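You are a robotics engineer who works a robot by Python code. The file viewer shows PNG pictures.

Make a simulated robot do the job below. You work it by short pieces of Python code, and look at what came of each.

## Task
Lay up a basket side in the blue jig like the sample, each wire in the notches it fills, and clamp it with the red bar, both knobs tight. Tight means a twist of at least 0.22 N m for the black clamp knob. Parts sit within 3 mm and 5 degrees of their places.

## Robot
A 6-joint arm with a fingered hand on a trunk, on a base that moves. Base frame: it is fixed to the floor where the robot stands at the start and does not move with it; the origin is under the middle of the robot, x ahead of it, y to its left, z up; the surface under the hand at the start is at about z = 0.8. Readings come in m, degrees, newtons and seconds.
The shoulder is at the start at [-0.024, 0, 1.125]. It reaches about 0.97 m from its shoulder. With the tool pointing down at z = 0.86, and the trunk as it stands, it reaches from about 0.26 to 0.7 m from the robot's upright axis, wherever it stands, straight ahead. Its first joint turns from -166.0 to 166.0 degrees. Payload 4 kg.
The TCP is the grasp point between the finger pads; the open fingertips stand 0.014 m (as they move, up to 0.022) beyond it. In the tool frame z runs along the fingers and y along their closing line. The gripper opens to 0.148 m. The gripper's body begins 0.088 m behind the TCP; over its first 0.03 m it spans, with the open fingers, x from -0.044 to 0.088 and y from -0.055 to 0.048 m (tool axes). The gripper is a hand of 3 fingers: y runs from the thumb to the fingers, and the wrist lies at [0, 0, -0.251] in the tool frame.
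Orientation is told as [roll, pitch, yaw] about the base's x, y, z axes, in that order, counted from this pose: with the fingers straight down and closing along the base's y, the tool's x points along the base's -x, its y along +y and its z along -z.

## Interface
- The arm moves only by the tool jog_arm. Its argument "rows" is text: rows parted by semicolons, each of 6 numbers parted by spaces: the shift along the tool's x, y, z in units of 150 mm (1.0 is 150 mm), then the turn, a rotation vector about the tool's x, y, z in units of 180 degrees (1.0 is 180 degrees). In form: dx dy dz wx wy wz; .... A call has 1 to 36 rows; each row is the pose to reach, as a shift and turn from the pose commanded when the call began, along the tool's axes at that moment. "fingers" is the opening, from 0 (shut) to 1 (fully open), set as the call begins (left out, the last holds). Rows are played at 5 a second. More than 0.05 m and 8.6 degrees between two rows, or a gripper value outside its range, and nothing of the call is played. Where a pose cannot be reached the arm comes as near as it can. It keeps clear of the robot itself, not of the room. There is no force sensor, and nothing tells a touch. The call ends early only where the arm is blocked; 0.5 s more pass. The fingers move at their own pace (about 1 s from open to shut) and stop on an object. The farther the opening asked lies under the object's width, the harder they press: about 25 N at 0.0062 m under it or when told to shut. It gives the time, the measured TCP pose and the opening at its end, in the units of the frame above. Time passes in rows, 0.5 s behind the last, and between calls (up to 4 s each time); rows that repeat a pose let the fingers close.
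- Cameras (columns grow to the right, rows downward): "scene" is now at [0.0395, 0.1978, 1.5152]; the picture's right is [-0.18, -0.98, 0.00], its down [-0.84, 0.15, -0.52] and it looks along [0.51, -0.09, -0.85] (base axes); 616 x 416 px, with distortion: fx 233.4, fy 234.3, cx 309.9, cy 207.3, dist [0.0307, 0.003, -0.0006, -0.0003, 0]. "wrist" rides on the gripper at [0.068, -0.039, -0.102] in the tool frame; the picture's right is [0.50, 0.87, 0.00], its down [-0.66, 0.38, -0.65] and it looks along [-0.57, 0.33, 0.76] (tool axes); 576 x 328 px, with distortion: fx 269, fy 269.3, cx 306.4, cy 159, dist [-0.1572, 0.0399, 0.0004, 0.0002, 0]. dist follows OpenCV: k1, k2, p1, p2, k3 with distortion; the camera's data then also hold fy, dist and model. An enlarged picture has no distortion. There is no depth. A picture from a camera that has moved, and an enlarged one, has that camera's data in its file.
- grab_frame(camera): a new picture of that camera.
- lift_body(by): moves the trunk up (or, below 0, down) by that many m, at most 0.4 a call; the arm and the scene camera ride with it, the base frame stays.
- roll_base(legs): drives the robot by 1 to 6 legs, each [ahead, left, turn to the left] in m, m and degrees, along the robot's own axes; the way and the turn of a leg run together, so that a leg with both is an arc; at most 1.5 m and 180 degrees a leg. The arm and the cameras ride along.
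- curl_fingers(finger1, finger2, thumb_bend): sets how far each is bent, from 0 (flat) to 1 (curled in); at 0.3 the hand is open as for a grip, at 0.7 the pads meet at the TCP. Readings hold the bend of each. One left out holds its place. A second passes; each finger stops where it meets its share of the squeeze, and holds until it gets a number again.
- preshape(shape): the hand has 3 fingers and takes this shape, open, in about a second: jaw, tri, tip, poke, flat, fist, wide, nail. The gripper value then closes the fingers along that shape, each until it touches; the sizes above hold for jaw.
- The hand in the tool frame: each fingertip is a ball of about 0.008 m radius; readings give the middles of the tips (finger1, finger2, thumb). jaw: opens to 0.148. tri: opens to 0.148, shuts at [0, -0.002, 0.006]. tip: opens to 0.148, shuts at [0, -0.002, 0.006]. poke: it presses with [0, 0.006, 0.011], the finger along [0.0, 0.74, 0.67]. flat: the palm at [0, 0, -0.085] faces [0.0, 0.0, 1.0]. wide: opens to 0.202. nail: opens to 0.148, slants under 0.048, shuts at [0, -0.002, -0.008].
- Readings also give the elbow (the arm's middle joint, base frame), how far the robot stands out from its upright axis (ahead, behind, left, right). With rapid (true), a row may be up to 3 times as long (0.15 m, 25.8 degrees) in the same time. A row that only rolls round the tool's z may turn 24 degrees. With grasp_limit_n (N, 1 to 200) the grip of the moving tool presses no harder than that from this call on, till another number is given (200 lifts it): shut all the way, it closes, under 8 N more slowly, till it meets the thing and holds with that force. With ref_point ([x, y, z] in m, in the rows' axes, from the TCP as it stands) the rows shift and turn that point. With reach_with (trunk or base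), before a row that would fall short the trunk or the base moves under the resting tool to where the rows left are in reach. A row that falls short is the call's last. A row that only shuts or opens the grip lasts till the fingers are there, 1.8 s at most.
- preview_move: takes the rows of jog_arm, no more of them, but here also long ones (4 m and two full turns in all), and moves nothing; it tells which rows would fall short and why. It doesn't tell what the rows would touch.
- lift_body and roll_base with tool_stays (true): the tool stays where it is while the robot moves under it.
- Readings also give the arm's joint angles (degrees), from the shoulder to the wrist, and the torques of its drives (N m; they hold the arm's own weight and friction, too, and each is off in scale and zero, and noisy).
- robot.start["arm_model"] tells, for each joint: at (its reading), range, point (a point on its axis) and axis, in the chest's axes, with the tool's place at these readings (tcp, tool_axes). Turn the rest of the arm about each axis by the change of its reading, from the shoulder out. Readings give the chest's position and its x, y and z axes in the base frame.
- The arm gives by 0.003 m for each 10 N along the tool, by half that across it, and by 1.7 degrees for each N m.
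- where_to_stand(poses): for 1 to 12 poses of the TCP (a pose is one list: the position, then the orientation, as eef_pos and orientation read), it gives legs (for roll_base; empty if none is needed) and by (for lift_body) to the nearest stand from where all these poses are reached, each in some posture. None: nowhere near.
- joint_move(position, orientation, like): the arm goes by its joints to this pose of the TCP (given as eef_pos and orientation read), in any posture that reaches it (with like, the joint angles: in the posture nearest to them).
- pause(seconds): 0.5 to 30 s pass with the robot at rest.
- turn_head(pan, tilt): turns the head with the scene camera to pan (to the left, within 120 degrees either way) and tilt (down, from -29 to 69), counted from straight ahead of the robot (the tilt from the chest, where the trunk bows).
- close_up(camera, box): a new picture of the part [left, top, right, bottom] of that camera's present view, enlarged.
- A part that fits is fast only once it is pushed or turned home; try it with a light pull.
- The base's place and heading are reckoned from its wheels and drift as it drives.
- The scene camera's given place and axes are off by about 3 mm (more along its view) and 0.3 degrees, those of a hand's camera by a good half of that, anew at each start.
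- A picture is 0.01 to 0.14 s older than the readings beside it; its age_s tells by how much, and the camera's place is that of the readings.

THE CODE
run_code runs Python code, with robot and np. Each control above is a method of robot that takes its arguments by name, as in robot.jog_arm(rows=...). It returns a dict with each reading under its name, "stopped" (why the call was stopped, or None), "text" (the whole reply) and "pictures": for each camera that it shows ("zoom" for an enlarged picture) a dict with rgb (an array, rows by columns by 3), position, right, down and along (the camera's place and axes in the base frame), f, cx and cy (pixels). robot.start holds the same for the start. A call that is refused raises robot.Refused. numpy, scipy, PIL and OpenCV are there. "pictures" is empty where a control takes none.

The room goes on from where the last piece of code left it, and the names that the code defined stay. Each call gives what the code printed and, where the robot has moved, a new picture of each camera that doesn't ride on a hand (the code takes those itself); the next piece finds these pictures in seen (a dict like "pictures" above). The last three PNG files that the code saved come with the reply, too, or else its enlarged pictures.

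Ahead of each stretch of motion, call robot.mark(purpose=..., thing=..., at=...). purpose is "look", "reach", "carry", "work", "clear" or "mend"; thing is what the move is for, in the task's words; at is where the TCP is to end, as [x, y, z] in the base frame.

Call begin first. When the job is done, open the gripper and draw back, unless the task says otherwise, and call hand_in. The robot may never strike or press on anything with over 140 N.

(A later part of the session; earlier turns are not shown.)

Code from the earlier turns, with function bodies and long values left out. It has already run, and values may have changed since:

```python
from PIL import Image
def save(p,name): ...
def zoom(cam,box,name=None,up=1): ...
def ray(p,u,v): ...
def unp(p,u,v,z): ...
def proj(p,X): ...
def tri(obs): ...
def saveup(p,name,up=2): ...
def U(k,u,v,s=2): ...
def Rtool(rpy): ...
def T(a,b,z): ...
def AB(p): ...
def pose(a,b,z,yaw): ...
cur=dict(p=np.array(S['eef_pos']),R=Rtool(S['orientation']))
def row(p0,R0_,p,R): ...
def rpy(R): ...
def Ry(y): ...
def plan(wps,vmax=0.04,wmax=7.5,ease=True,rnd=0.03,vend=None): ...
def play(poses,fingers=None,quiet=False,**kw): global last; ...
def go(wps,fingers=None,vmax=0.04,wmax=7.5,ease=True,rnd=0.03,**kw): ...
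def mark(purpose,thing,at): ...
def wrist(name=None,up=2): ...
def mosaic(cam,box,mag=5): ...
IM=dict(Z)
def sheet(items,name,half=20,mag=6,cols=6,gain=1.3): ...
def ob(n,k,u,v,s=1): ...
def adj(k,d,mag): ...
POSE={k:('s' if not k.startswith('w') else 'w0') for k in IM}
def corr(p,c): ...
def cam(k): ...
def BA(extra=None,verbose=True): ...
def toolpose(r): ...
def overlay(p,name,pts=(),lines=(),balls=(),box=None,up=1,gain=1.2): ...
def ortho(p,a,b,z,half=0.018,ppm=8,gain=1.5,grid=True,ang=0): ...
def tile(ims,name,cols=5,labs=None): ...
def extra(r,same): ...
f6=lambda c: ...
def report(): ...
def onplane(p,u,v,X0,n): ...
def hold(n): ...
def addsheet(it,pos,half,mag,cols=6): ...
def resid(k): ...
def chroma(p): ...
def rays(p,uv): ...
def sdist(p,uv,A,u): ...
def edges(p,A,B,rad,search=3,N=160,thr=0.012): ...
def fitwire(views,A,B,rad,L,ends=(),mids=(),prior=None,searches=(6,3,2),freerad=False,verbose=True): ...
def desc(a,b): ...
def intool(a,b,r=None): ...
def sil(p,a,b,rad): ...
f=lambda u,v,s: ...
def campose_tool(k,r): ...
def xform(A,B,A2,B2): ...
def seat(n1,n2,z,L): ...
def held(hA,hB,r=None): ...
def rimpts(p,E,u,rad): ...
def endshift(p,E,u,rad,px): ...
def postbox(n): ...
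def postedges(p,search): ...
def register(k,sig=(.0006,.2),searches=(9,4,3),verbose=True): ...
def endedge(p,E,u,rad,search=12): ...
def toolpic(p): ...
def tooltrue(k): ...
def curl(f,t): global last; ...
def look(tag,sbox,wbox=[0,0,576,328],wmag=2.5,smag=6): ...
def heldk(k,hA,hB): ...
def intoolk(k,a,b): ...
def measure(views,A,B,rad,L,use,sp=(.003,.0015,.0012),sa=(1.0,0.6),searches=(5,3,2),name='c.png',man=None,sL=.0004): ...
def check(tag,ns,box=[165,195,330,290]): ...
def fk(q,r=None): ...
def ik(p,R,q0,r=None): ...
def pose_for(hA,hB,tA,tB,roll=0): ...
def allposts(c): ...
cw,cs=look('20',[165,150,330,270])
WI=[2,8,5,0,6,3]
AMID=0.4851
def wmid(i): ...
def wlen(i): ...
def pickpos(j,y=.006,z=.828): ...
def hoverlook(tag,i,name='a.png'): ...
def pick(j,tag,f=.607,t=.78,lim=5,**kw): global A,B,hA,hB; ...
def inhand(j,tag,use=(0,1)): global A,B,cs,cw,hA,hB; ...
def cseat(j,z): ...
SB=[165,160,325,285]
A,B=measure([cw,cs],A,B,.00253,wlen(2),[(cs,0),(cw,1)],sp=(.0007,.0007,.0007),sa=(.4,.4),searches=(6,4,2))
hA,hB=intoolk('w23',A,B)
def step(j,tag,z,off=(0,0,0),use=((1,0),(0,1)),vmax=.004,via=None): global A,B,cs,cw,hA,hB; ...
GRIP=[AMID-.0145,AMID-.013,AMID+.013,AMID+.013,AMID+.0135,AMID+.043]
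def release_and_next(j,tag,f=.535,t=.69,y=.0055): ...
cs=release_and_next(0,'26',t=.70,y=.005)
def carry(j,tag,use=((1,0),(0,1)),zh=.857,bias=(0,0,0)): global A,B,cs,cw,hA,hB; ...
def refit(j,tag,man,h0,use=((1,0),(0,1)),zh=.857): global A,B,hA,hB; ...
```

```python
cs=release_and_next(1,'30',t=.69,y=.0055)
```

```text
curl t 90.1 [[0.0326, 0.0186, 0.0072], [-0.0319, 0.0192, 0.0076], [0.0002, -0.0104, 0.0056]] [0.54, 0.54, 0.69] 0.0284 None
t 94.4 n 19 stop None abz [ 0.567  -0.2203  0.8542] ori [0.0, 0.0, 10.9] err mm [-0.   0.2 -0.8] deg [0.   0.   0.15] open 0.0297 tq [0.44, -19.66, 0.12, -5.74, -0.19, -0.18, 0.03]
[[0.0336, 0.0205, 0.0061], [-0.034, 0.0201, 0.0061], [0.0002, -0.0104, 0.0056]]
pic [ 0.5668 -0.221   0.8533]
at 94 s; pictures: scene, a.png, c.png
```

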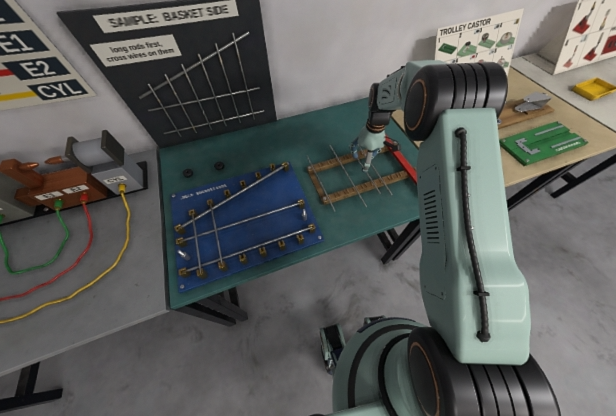

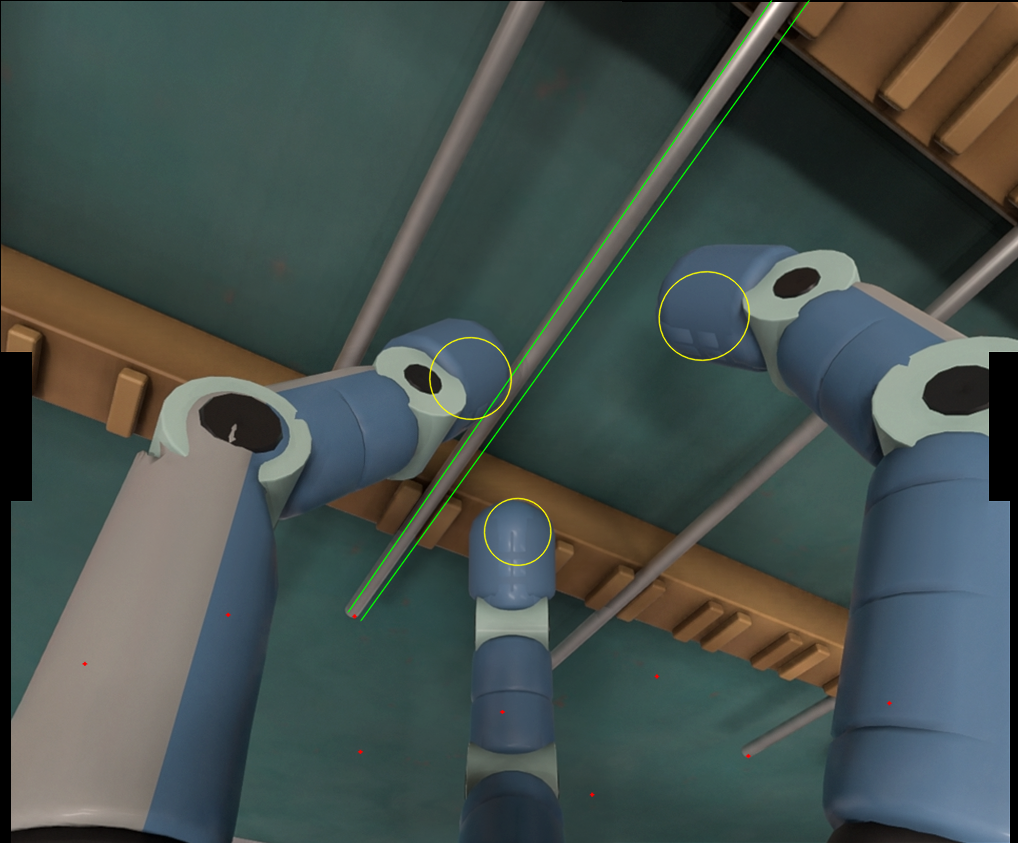

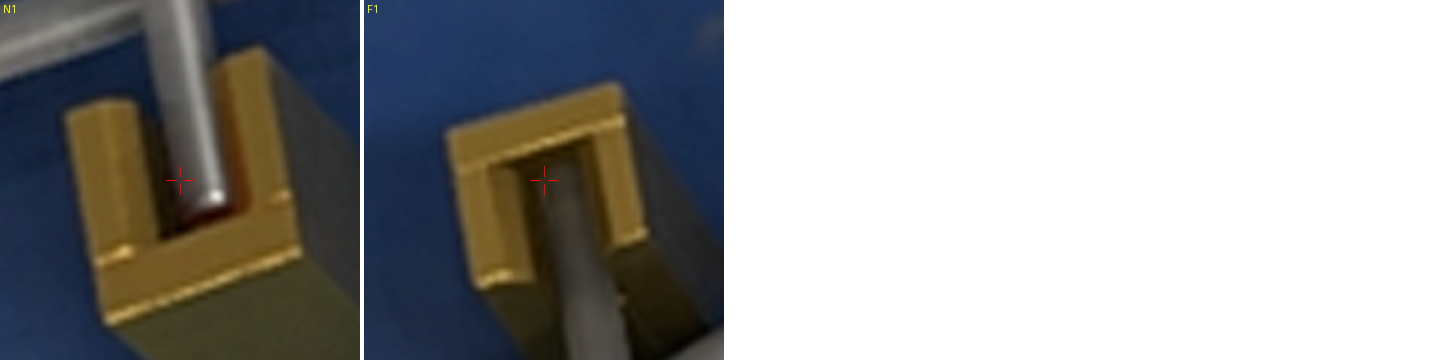

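```python
pick(2,'31',f=.609,t=.775,y=.0062,z=.8277)
inhand(2,'31',use=(0,))
```

```text
t 95.6 n 5 stop None abz [ 0.5679 -0.2197  0.8268] ori [0.0, 0.0, 10.9] err mm [ 0.9  1.4 -0.9] deg [0.   0.   0.15] open 0.0297 tq [0.21, -19.78, 0.04, -5.31, -0.1, -0.18, 0.07]
curl t 96.8 [[0.027, 0.0154, 0.006], [-0.0283, 0.016, 0.0061], [-0.0009, -0.0012, 0.0018]] [0.57, 0.56, 0.75] 0.018 None
pic [ 0.5678 -0.2204  0.8268] read [ 0.5679 -0.2197  0.8262] cmd [ 0.567  -0.2212  0.8277]
[0.1382 0.0055 0.0005] [-0.1145  0.0055  0.0004]
t 98.1 n 5 stop None abz [ 0.5685 -0.2218  0.8533] ori [0.0, -0.1, 10.9] err mm [ 1.5 -0.6  0.6] deg [ 0.02 -0.1   0.15] open 0.017 tq [0.05, -19.53, -0.09, -6.07, -0.05, -0.02, 0.07]
[[0.0266, 0.0158, 0.0063], [-0.0268, 0.0152, 0.007], [-0.0002, -0.0002, 0.0015]] [0.57, 0.58, 0.75]
  dx mm [-0.1  1.5  0.1] deg [1.35 3.79] dL,dr [0.05 0.01 0.02] sd [0.4 0.1 0.3] [0.12 0.15] edges [241, 241] endres [-0.1 -0.1] cost 3.7
  A [ 0.4302 -0.2164  0.8443] B [ 0.6822 -0.2096  0.8615] mid [ 0.5562 -0.213   0.8529] yaw 12.14 pitch 3.89
  in tool [0.138  0.004  0.0087] [-0.114  0.01  -0.008] mid [0.012  0.007  0.0004]  true-cmd [1.3 1.2 0.6]
at 98 s; pictures: scene, a.png, c.png, b.png
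```

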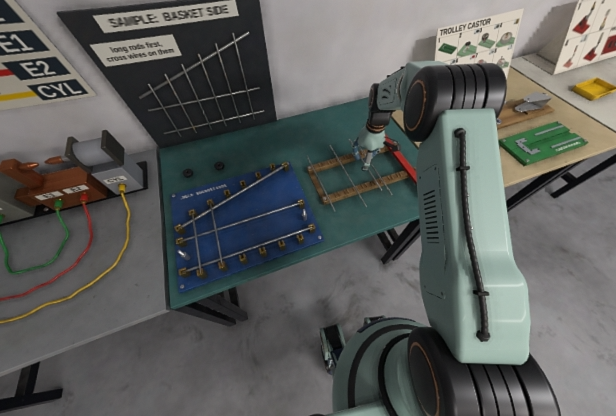

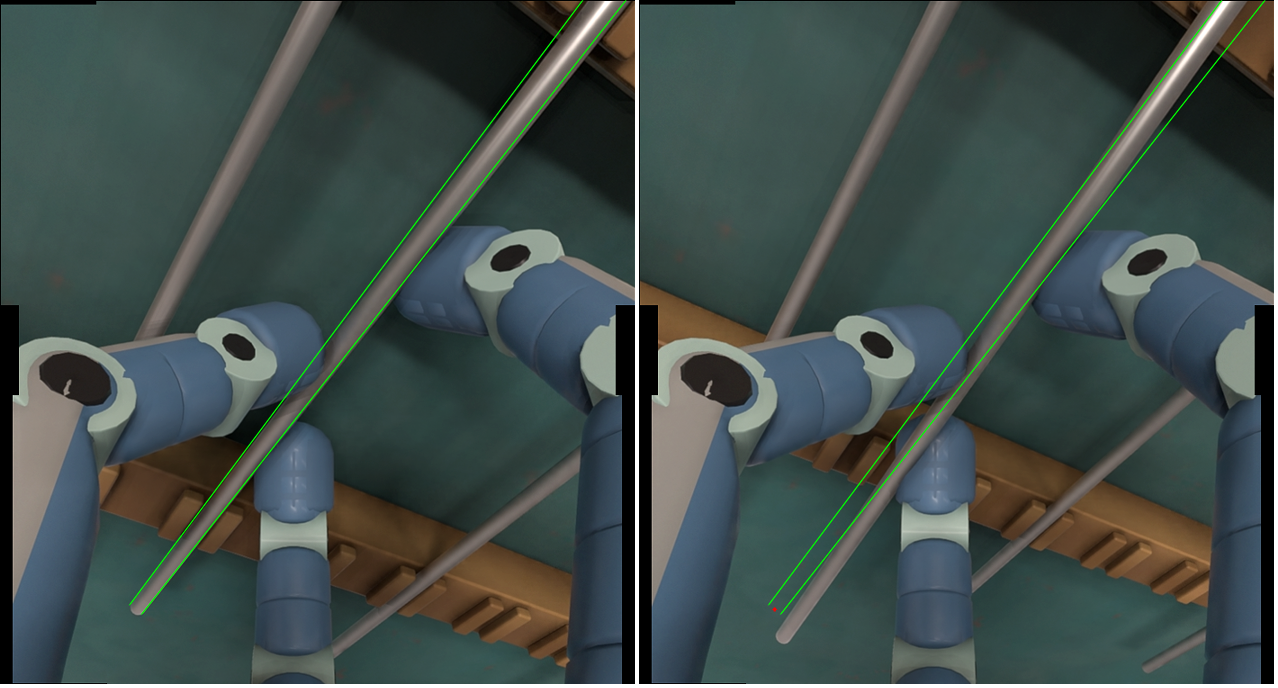

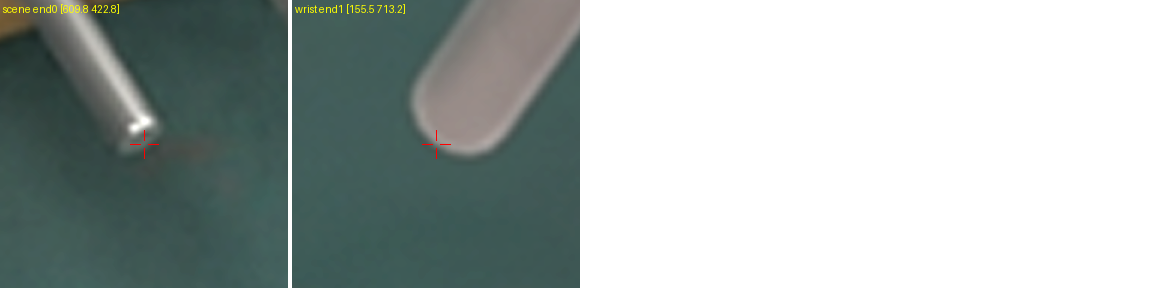

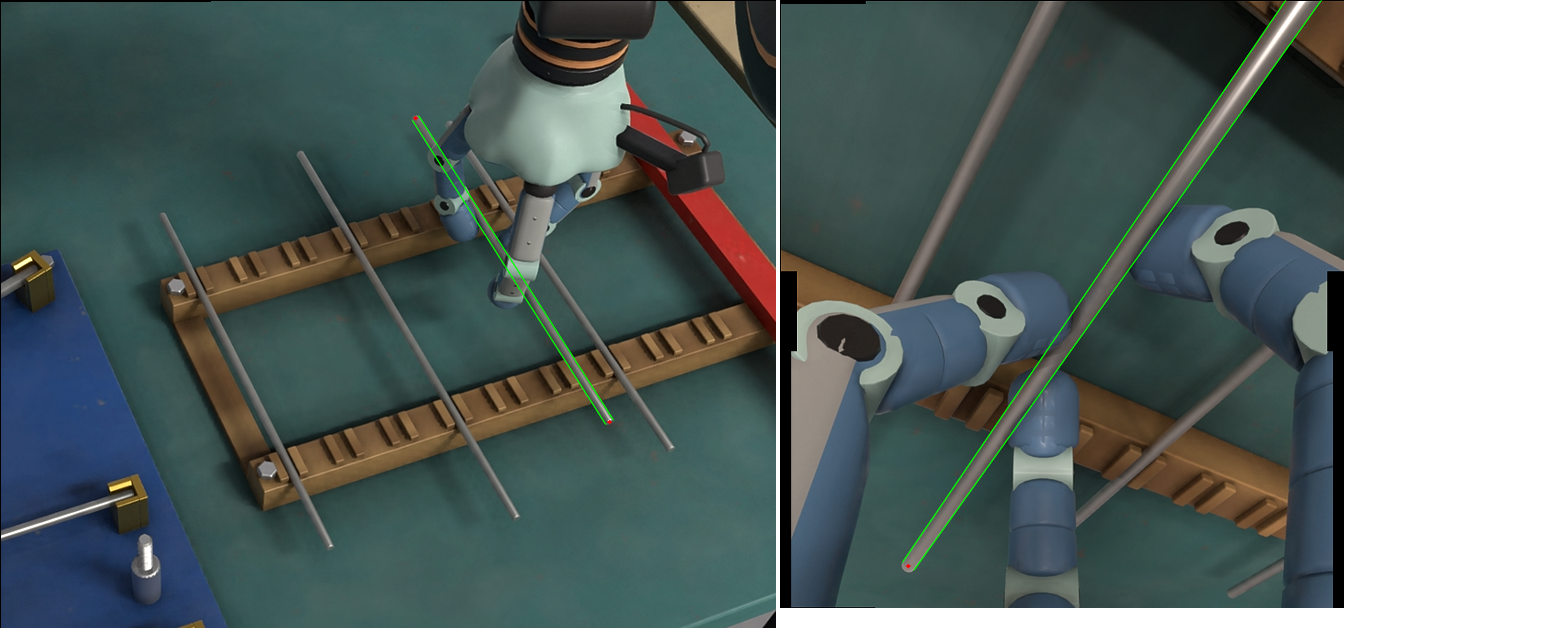

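```python
r=go([(cur['p']+[0,0,.035],cur['R'])],vmax=0.015)
print(r['fingertips'],r['bend'])
k='w31c';IM[k]=mosaic('wrist',[190,0,440,280],2.5);POSE[k]=k
A,B=heldk(k,hA,hB);overlay(cam(k),'a.png',pts=[B],lines=sil(cam(k),A,B,.0025),up=1.3)
```

```text
t 99.4 n 5 stop None abz [ 0.5696 -0.2197  0.8885] ori [0.0, -0.1, 10.9] err mm [2.6 1.4 0.8] deg [ 0.02 -0.1   0.15] open 0.017 tq [0.11, -19.05, -0.13, -6.19, -0.07, -0.03, 0.13]
[[0.0266, 0.0158, 0.0063], [-0.0268, 0.0152, 0.007], [-0.0002, -0.0002, 0.0015]] [0.57, 0.58, 0.75]
at 99 s; pictures: scene, a.png
```

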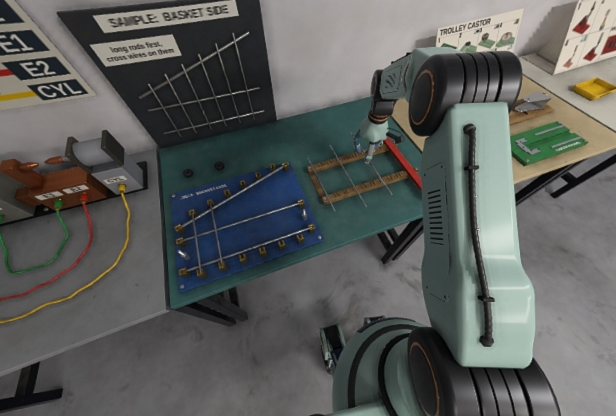

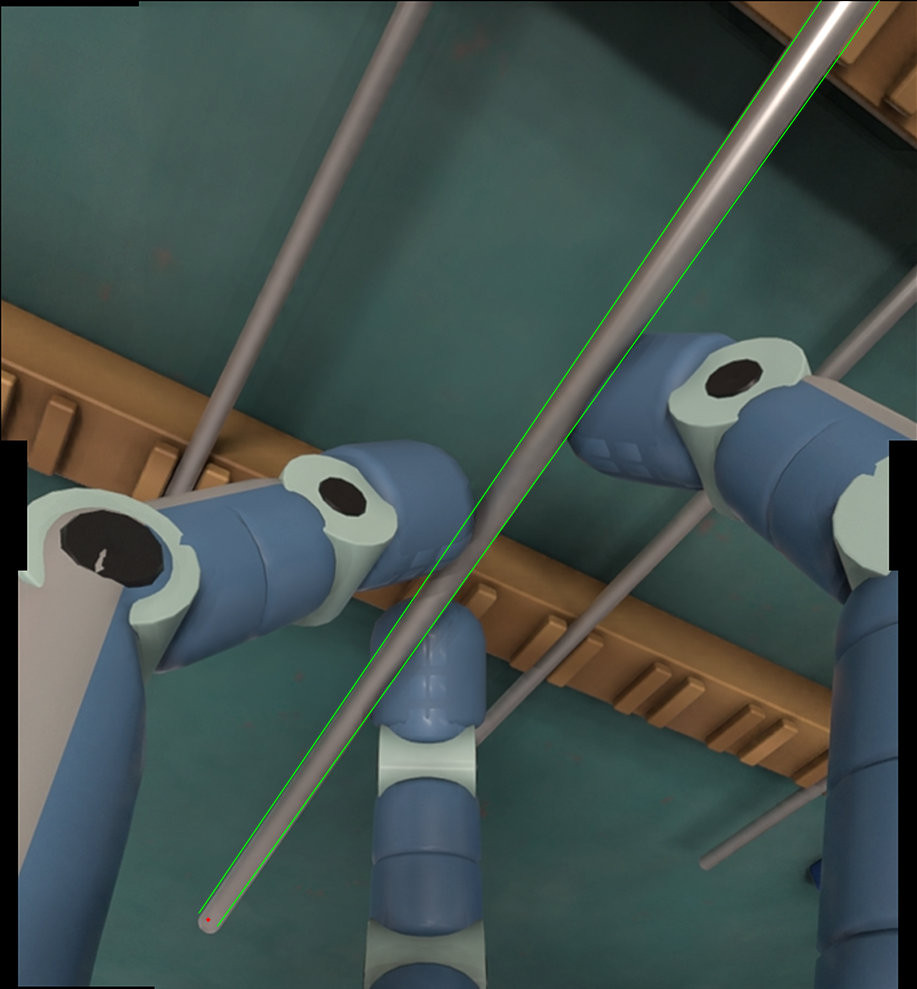

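```python
h0=(hA.copy(),hB.copy())
carry(2,'32',zh=.859,bias=(.001,-.001,0))
```

```text
t 103.3 n 17 stop None abz [0.5002 0.283  0.8582] ori [-0.2, 3.7, 9.6] err mm [ 0.5  0.9 -0.4] deg [-0.14 -0.12  0.19] open 0.0169 tq [-2.43, -19.28, 0.06, -5.1, 0.06, -0.09, 0.06]
[[0.0266, 0.0158, 0.0063], [-0.0268, 0.0152, 0.007], [-0.0002, -0.0002, 0.0015]]
  reg w32 65 [ 0.31 -0.11 -1.79  0.02  0.18 -0.26] med 0.42 mad 0.45
  reg s32 130 [ 0.05  0.1   0.1  -0.01  0.02 -0.  ] med -0.0 mad 0.24
  A [0.361 0.289 0.86 ] B [0.6136 0.2921 0.8599] mid [0.4873 0.2906 0.86  ] yaw 11.3 pitch -0.03
  dx mm [-0.3  0.5  0.4] deg [0.38 1.38] dL,dr [0.18 0.01 0.03] sd [0.4 0.2 0.6] [0.13 0.22] edges [196, 210] endres [-0.4 -0.4] cost 7.7
  A [0.3607 0.2887 0.8573] B [0.6134 0.2935 0.8633] mid [0.487  0.2911 0.8603] yaw 11.68 pitch 1.35
  in tool [0.1381 0.0037 0.0114] [-0.1135  0.0113 -0.0114] mid [0.0123 0.0075 0.    ]  true-cmd [-0.4  1.3  1. ]
  off target: near [ 0.2 -1.3 -1.7] far [0.3 2.7 4.3]
at 103 s; pictures: scene, c.png, b.png
```

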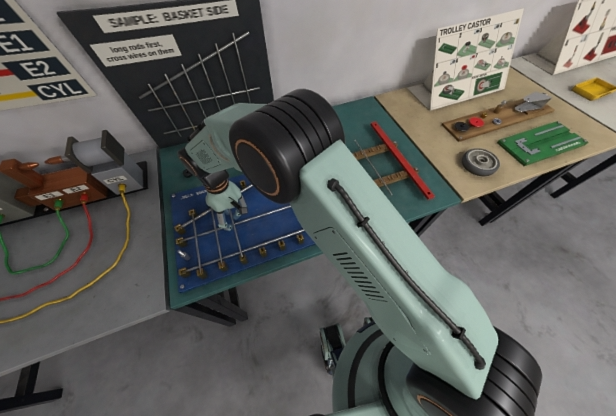

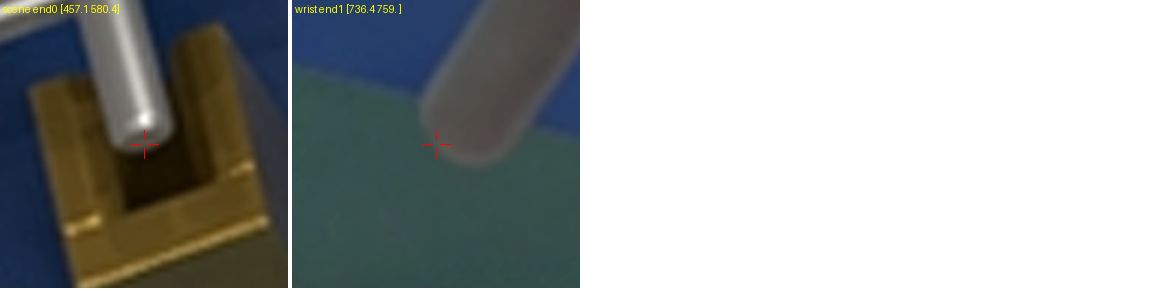

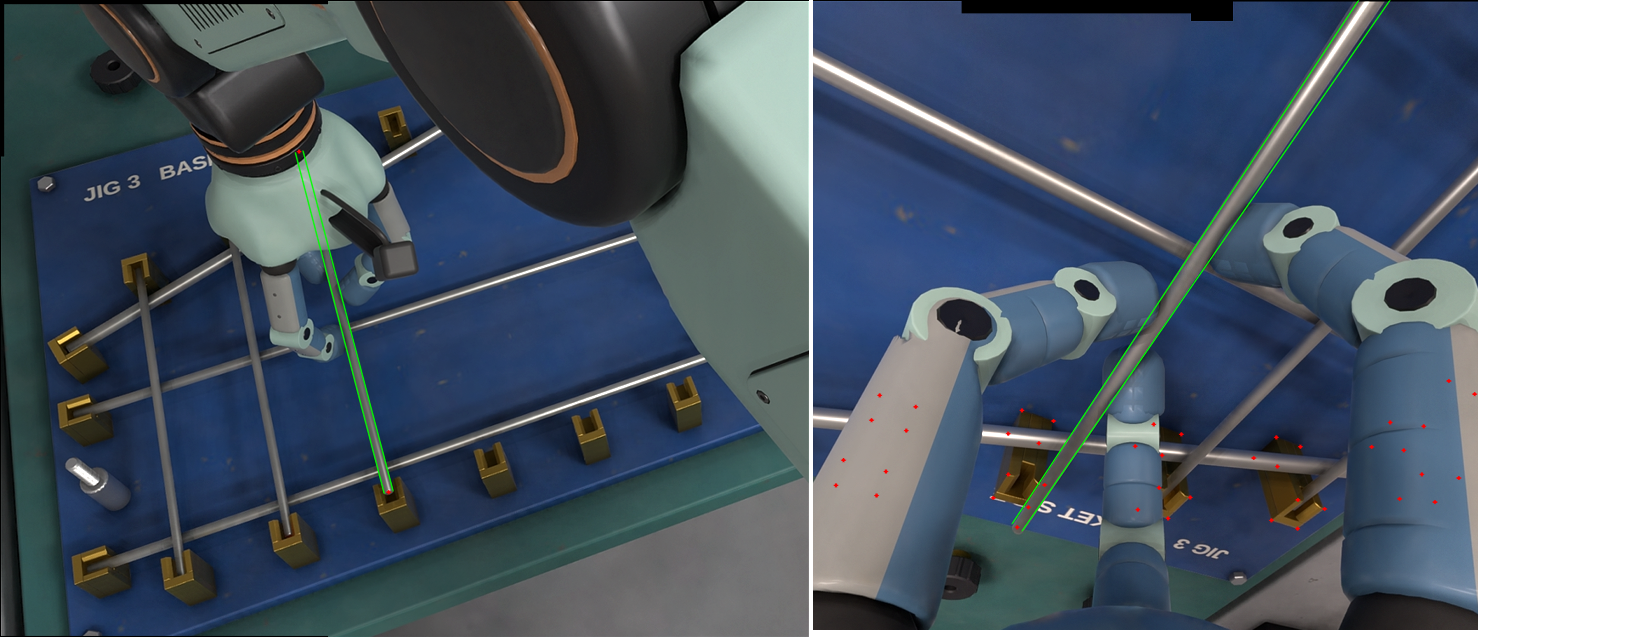

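```python
A,B=measure([cw,cs],A,B,.00253,wlen(5),[(cs,0),(cw,1)],sp=(.0008,.0008,.0008),sa=(.7,.7),searches=(4,3,2),name=None);hA,hB=intoolk('w32',A,B)
u=(B-A)/np.linalg.norm(B-A)
A=A+T(0,-.0003,-.0009);B=B+T(0,.0003,.0009)
step(2,'33',.8445,via=.8545,vmax=.003,off=(0,0,0),use=())
```

```text
dx mm [ 0.2  0.1 -0.5] deg [0.07 0.34] dL,dr [-0.02  0.01  0.02] sd [0.4 0.2 0.5] [0.12 0.22] edges [229, 210] endres [ 0.1 -0. ] cost 3.0
  A [0.361  0.2887 0.8561] B [0.6135 0.2937 0.8636] mid [0.4873 0.2912 0.8598] yaw 11.75 pitch 1.7
  in tool [0.1377 0.0037 0.0127] [-0.1136  0.0115 -0.0117] mid [0.012  0.0076 0.0005]  true-cmd [-0.4  1.3  1. ]
t 105.4 n 8 stop None abz [0.4983 0.282  0.8433] ori [0.0, 5.9, 8.3] err mm [-0.7  0.9  0.5] deg [ 0.13  0.02 -0.01] open 0.0169 tq [-1.76, -18.95, 0.41, -5.05, -0.09, 0.22, 0.11]
[[0.0266, 0.0158, 0.0063], [-0.023, 0.015, 0.0081], [-0.0002, -0.0002, 0.0015]]
  reg w33 69 [ 0.14  0.23 -0.37 -0.09 -0.02 -0.15] med 0.43 mad 0.45
  reg s33 132 [ 0.07  0.07  0.08 -0.    0.02 -0.  ] med 0.0 mad 0.24
  dx mm [ 0.  -0.5  0.5] deg [0.65 0.12] dL,dr [0.   0.01 0.02] sd [0.7 0.2 0.6] [0.17 0.36] edges [208, 213] endres [] cost 4.9
  A [0.3598 0.2896 0.8446] B [0.6124 0.2904 0.8432] mid [0.4861 0.29   0.8439] yaw 10.78 pitch -0.31
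  in tool [0.1377 0.0017 0.0124] [-0.1135  0.0124 -0.0124] mid [ 0.0121  0.0071 -0.    ]  true-cmd [-1.1  1.4 -0.2]
  off target: near [-0.7 -0.4  0.1] far [-0.7 -0.3 -1.3]
at 105 s; pictures: scene, c.png
```

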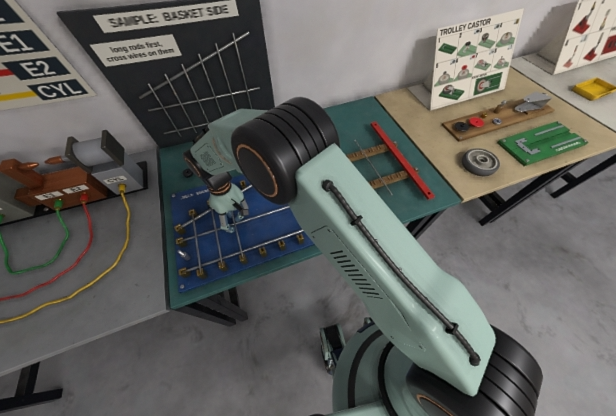

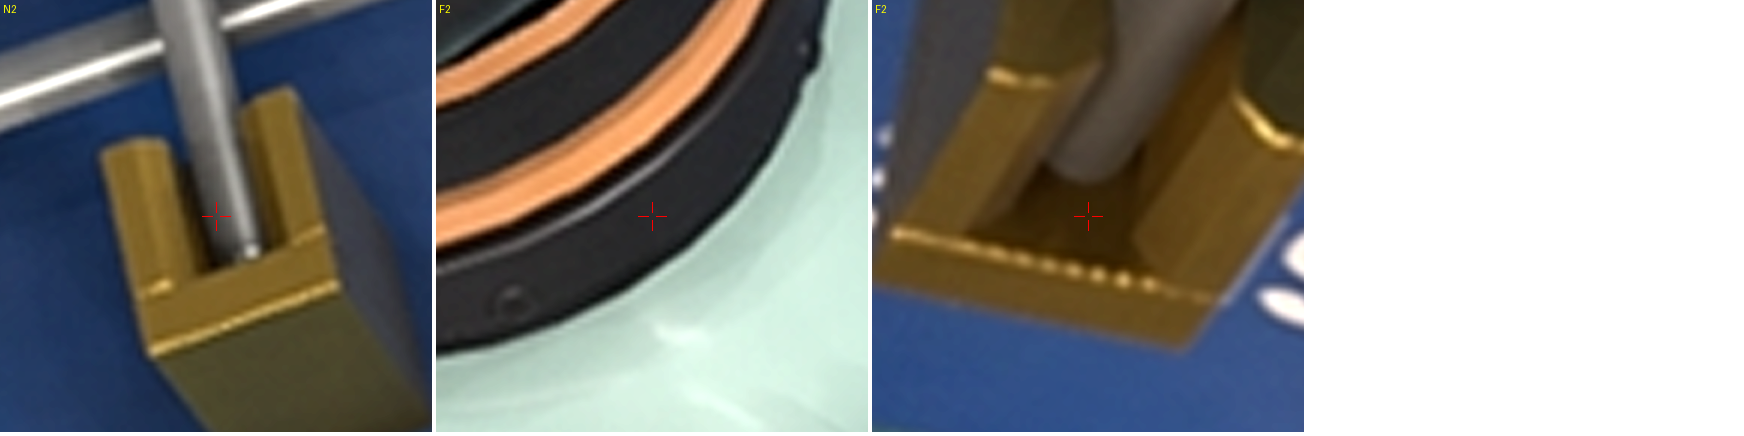

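```python
ims=[];labs=[]
for z in (.805,.809,.813):
    for k in ('s1','w1','w2','w21'):
        ims.append(ortho(cam(k),.52,-.025,z,half=.03,ppm=5.5));labs.append('%s %.3f'%(k,z))
tile(ims,'a.png',4,labs)
```

```text
at 105 s; pictures: a.png
```

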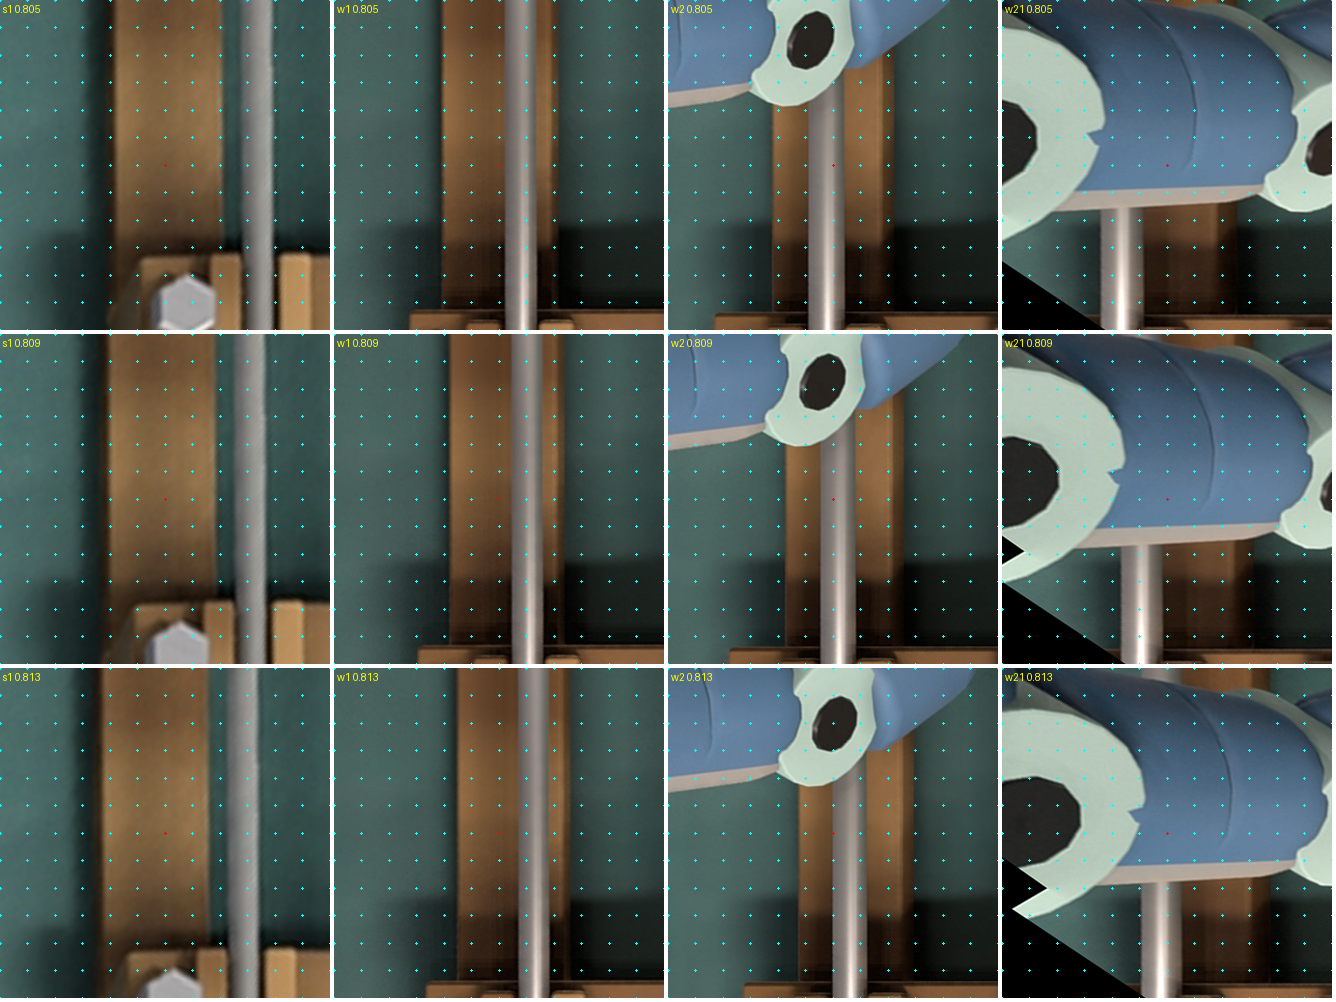

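```python
cs=release_and_next(2,'34',t=.69,y=.0058)
```

```text
curl t 106.7 [[0.0325, 0.0205, 0.0071], [-0.0315, 0.0177, 0.0076], [-0.0001, -0.0157, 0.009]] [0.53, 0.55, 0.69] 0.0334 None
t 109.9 n 13 stop None abz [ 0.5577 -0.0402  0.8548] ori [-0.1, 0.2, 10.8] err mm [ 1.2  0.7 -0.2] deg [-0.14  0.18  0.05] open 0.0309 tq [-1.01, -18.2, 0.05, -4.53, -0.19, -0.16, 0.13]
[[0.0341, 0.0203, 0.0056], [-0.0337, 0.0205, 0.0061], [-0.0002, -0.0098, 0.0058]]
pic [ 0.558  -0.0416  0.8529]
at 110 s; pictures: scene, a.png, c.png
```

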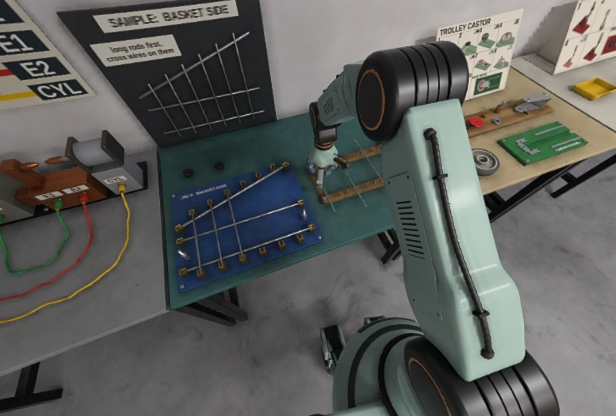

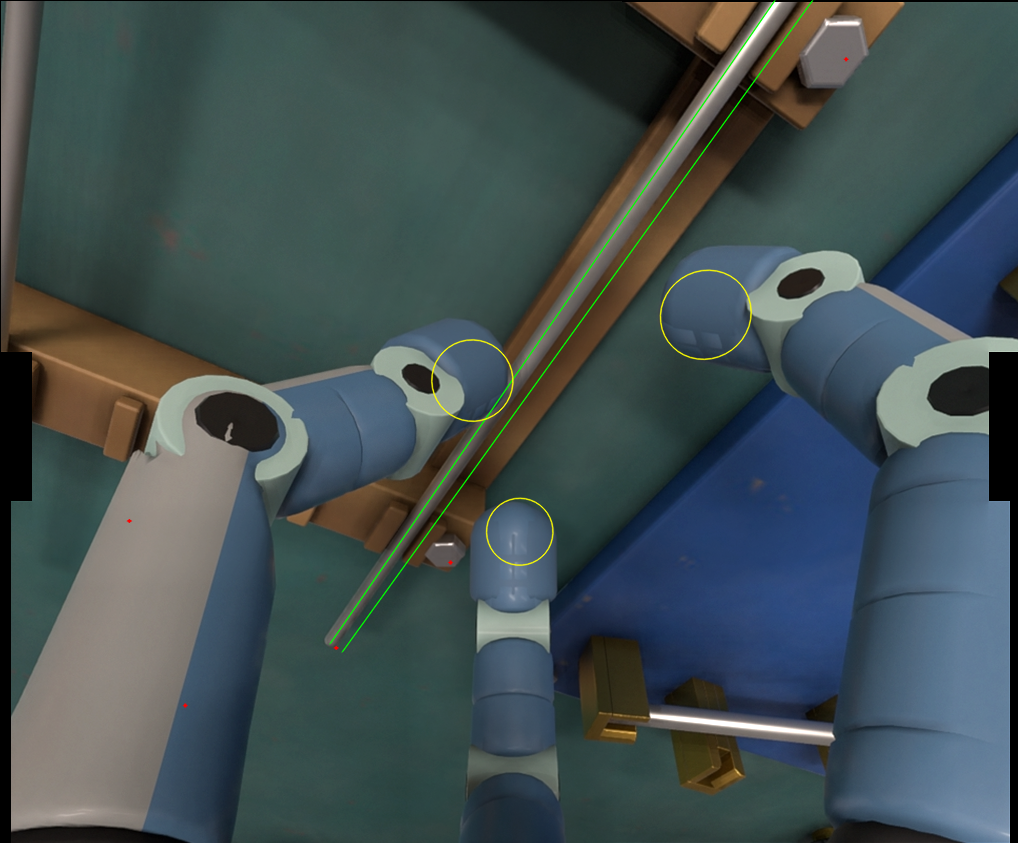

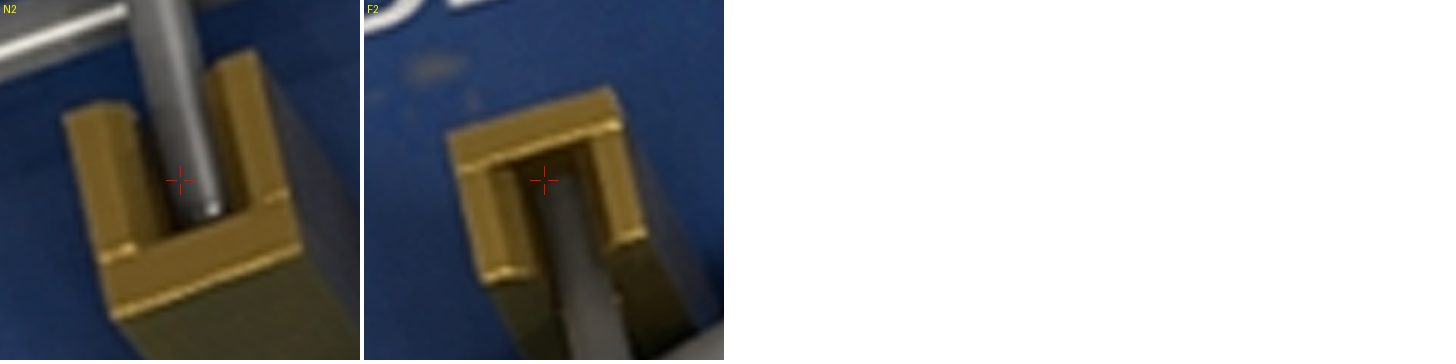

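```python
GRIP[3]=AMID+.0125
pick(3,'35',f=.609,t=.775,y=.0062,z=.8277)
inhand(3,'35',use=(0,))
```

```text
t 111.1 n 5 stop None abz [ 0.5557 -0.0412  0.8287] ori [-0.1, 0.2, 10.8] err mm [-0.3  0.   1. ] deg [-0.14  0.18  0.05] open 0.0309 tq [-1.13, -18.93, 0.16, -4.37, -0.04, -0.21, 0.17]
curl t 112.4 [[0.029, 0.0166, 0.0072], [-0.0284, 0.0156, 0.0055], [0.0003, -0.0014, 0.0017]] [0.56, 0.57, 0.75] 0.019 None
pic [ 0.5566 -0.0399  0.8258] read [ 0.5559 -0.0416  0.8287] cmd [ 0.556  -0.0413  0.8277]
[0.1371 0.0059 0.001 ] [-0.1355  0.0059  0.0008]
t 113.8 n 5 stop None abz [ 0.5575 -0.0417  0.8537] ori [-0.1, 0.2, 10.8] err mm [ 1.4 -0.4  1. ] deg [-0.14  0.18  0.05] open 0.0177 tq [-0.7, -18.21, -0.01, -5.42, -0.02, -0.03, 0.1]
[[0.0268, 0.0174, 0.0066], [-0.0265, 0.0162, 0.007], [0.0005, 0.0004, 0.0016]] [0.57, 0.57, 0.75]
  dx mm [-0.1  1.1  0.6] deg [-0.57  0.2 ] dL,dr [-0.02 -0.    0.01] sd [0.4 0.1 0.3] [0.1  0.14] edges [238, 226] endres [0.  0.1] cost 2.5
  A [ 0.4194 -0.0333  0.8525] B [ 0.692  -0.0349  0.8527] mid [ 0.5557 -0.0341  0.8526] yaw 10.27 pitch 0.04
  in tool [0.1371 0.0083 0.0008] [-0.1354  0.0056 -0.0003] mid [0.0008 0.0069 0.0003]  true-cmd [0.5 0.2 0.2]
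at 114 s; pictures: scene, a.png, c.png, b.png
```

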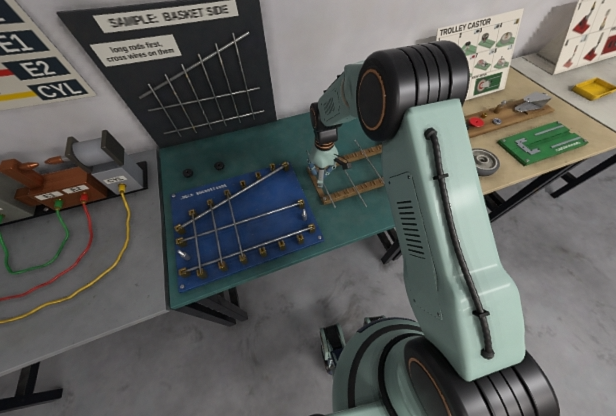

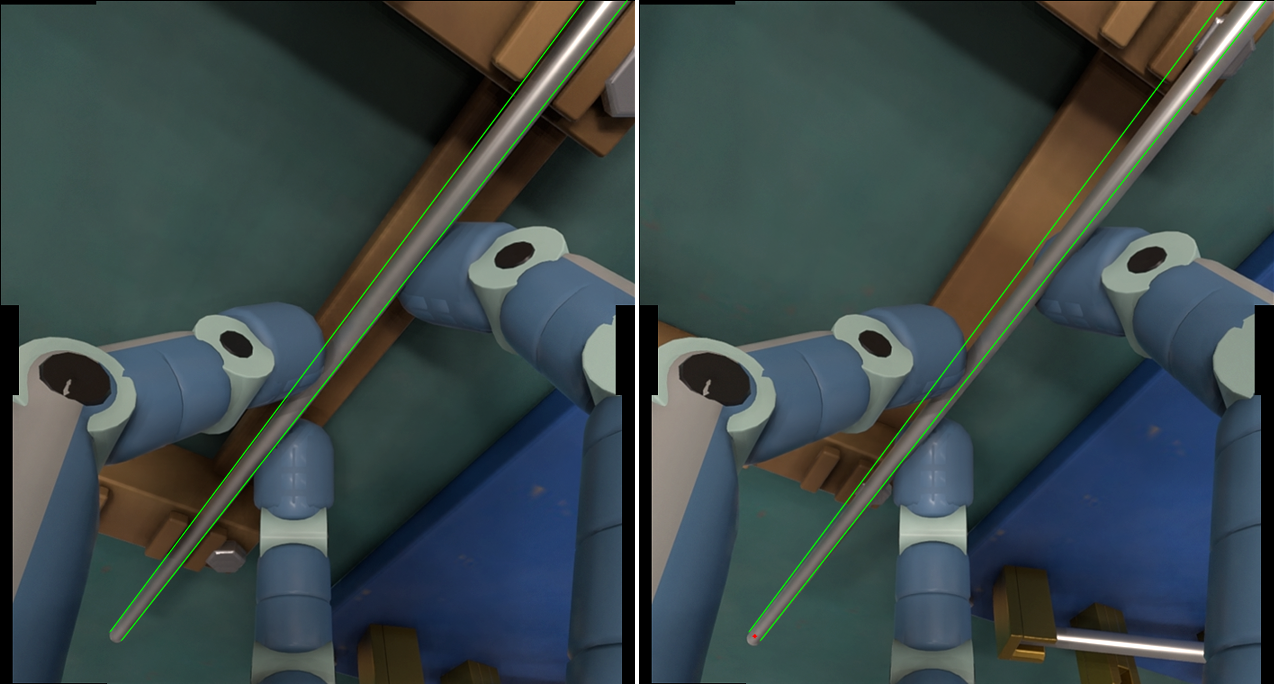

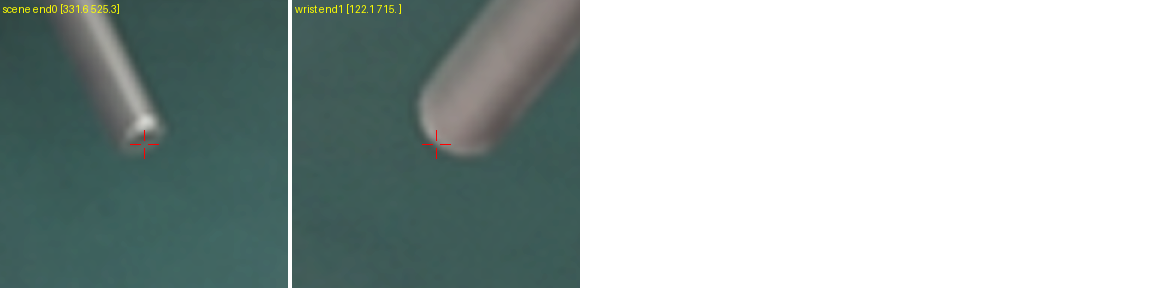

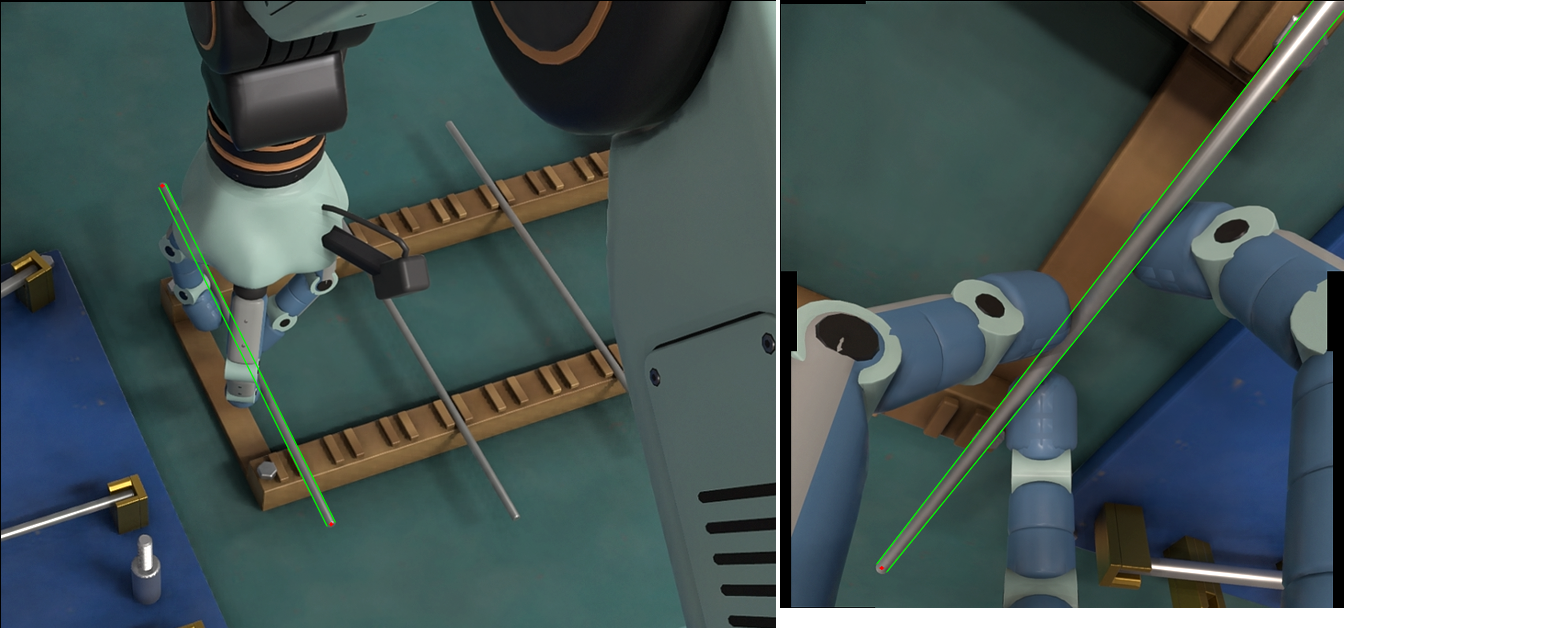

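```python
h0=(hA.copy(),hB.copy())
carry(3,'36',zh=.857,bias=(.0007,-.001,0))
```

```text
t 116.7 n 12 stop None abz [0.4994 0.2239 0.8582] ori [-0.1, 0.3, 11.2] err mm [0.8 1.5 0.9] deg [-0.11  0.05 -0.16] open 0.0177 tq [-2.03, -18.09, -0.01, -4.51, -0.03, -0.15, 0.06]
[[0.0268, 0.0174, 0.0066], [-0.0265, 0.0162, 0.007], [0.0005, 0.0004, 0.0016]]
  reg w36 65 [-0.14  0.12  0.58 -0.12 -0.03 -0.05] med 0.29 mad 0.44
  reg s36 182 [ 0.04  0.1   0.17 -0.    0.02 -0.  ] med -0.0 mad 0.25
  A [0.3612 0.2302 0.8579] B [0.6338 0.2307 0.8578] mid [0.4975 0.2305 0.8578] yaw 10.69 pitch -0.01
  dx mm [0.1 0.2 0.2] deg [-0.03 -0.06] dL,dr [-0.01  0.01  0.04] sd [0.4 0.2 0.4] [0.1  0.16] edges [237, 190] endres [ 0. -0.] cost 1.6
  A [0.3613 0.2306 0.8582] B [0.6339 0.2308 0.8579] mid [0.4976 0.2307 0.8581] yaw 10.65 pitch -0.08
  in tool [0.137  0.0086 0.0004] [-0.1355  0.0057 -0.0004] mid [0.0008 0.0072 0.    ]  true-cmd [-0.1  1.2  0.8]
  off target: near [0.7 0.7 1.2] far [0.7 0.1 0.9]
at 117 s; pictures: scene, c.png, b.png
```

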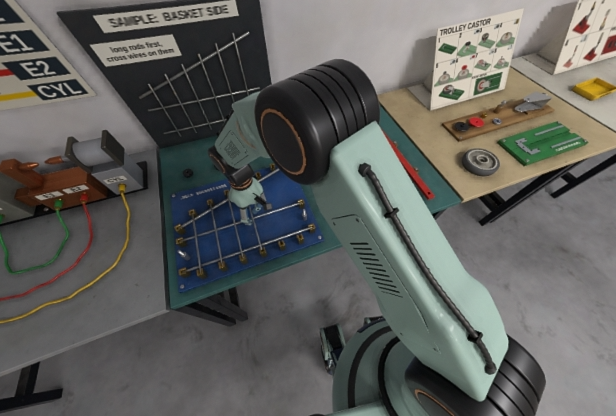

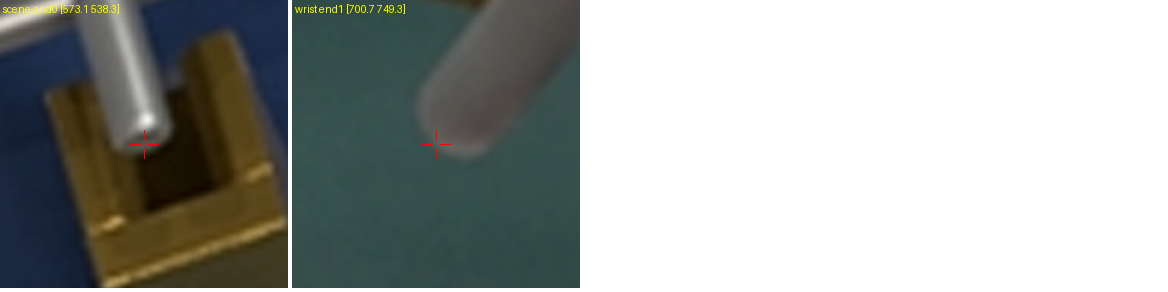

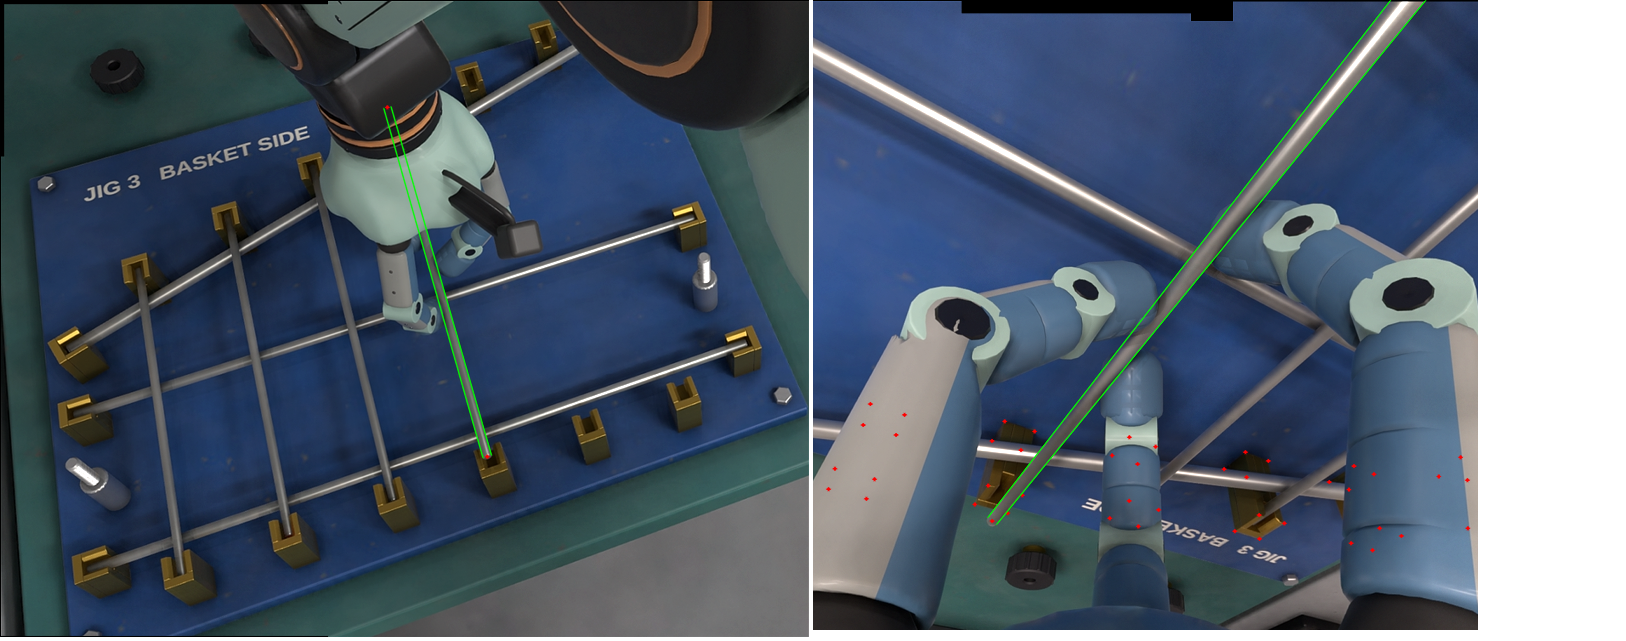

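```python
step(3,'37',.8445,via=.8545,vmax=.0035,off=(0.0002,0,0),use=())
```

```text
t 118.2 n 6 stop None abz [0.4974 0.2226 0.8442] ori [0.1, 0.3, 11.8] err mm [-0.7  0.6  0.5] deg [0.07 0.16 0.31] open 0.0176 tq [-1.84, -18.0, 0.03, -4.0, 0.17, -0.17, 0.03]
[[0.0268, 0.0174, 0.0066], [-0.0265, 0.0162, 0.007], [0.0, 0.0007, 0.0008]]
  reg w37 57 [ 1.57  0.38  0.16 -0.18 -0.16  0.01] med 0.23 mad 0.38
  reg s37 176 [ 0.03  0.09  0.23 -0.    0.01 -0.  ] med 0.0 mad 0.26
  dx mm [ 0.  -0.1  0.7] deg [ 0.08 -0.07] dL,dr [-0.    0.01  0.04] sd [0.7 0.2 0.6] [0.16 0.35] edges [167, 185] endres [] cost 3.5
  A [0.361  0.2296 0.844 ] B [0.6336 0.2317 0.8436] mid [0.4973 0.2306 0.8438] yaw 11.05 pitch -0.07
  in tool [ 0.137   0.0083 -0.0004] [-0.1355  0.0058 -0.0009] mid [ 0.0008  0.0071 -0.0007]  true-cmd [-0.   1.6 -0.6]
  off target: near [ 0.3 -0.3 -0.5] far [ 0.3  1.  -0.9]
at 118 s; pictures: scene, c.png
```

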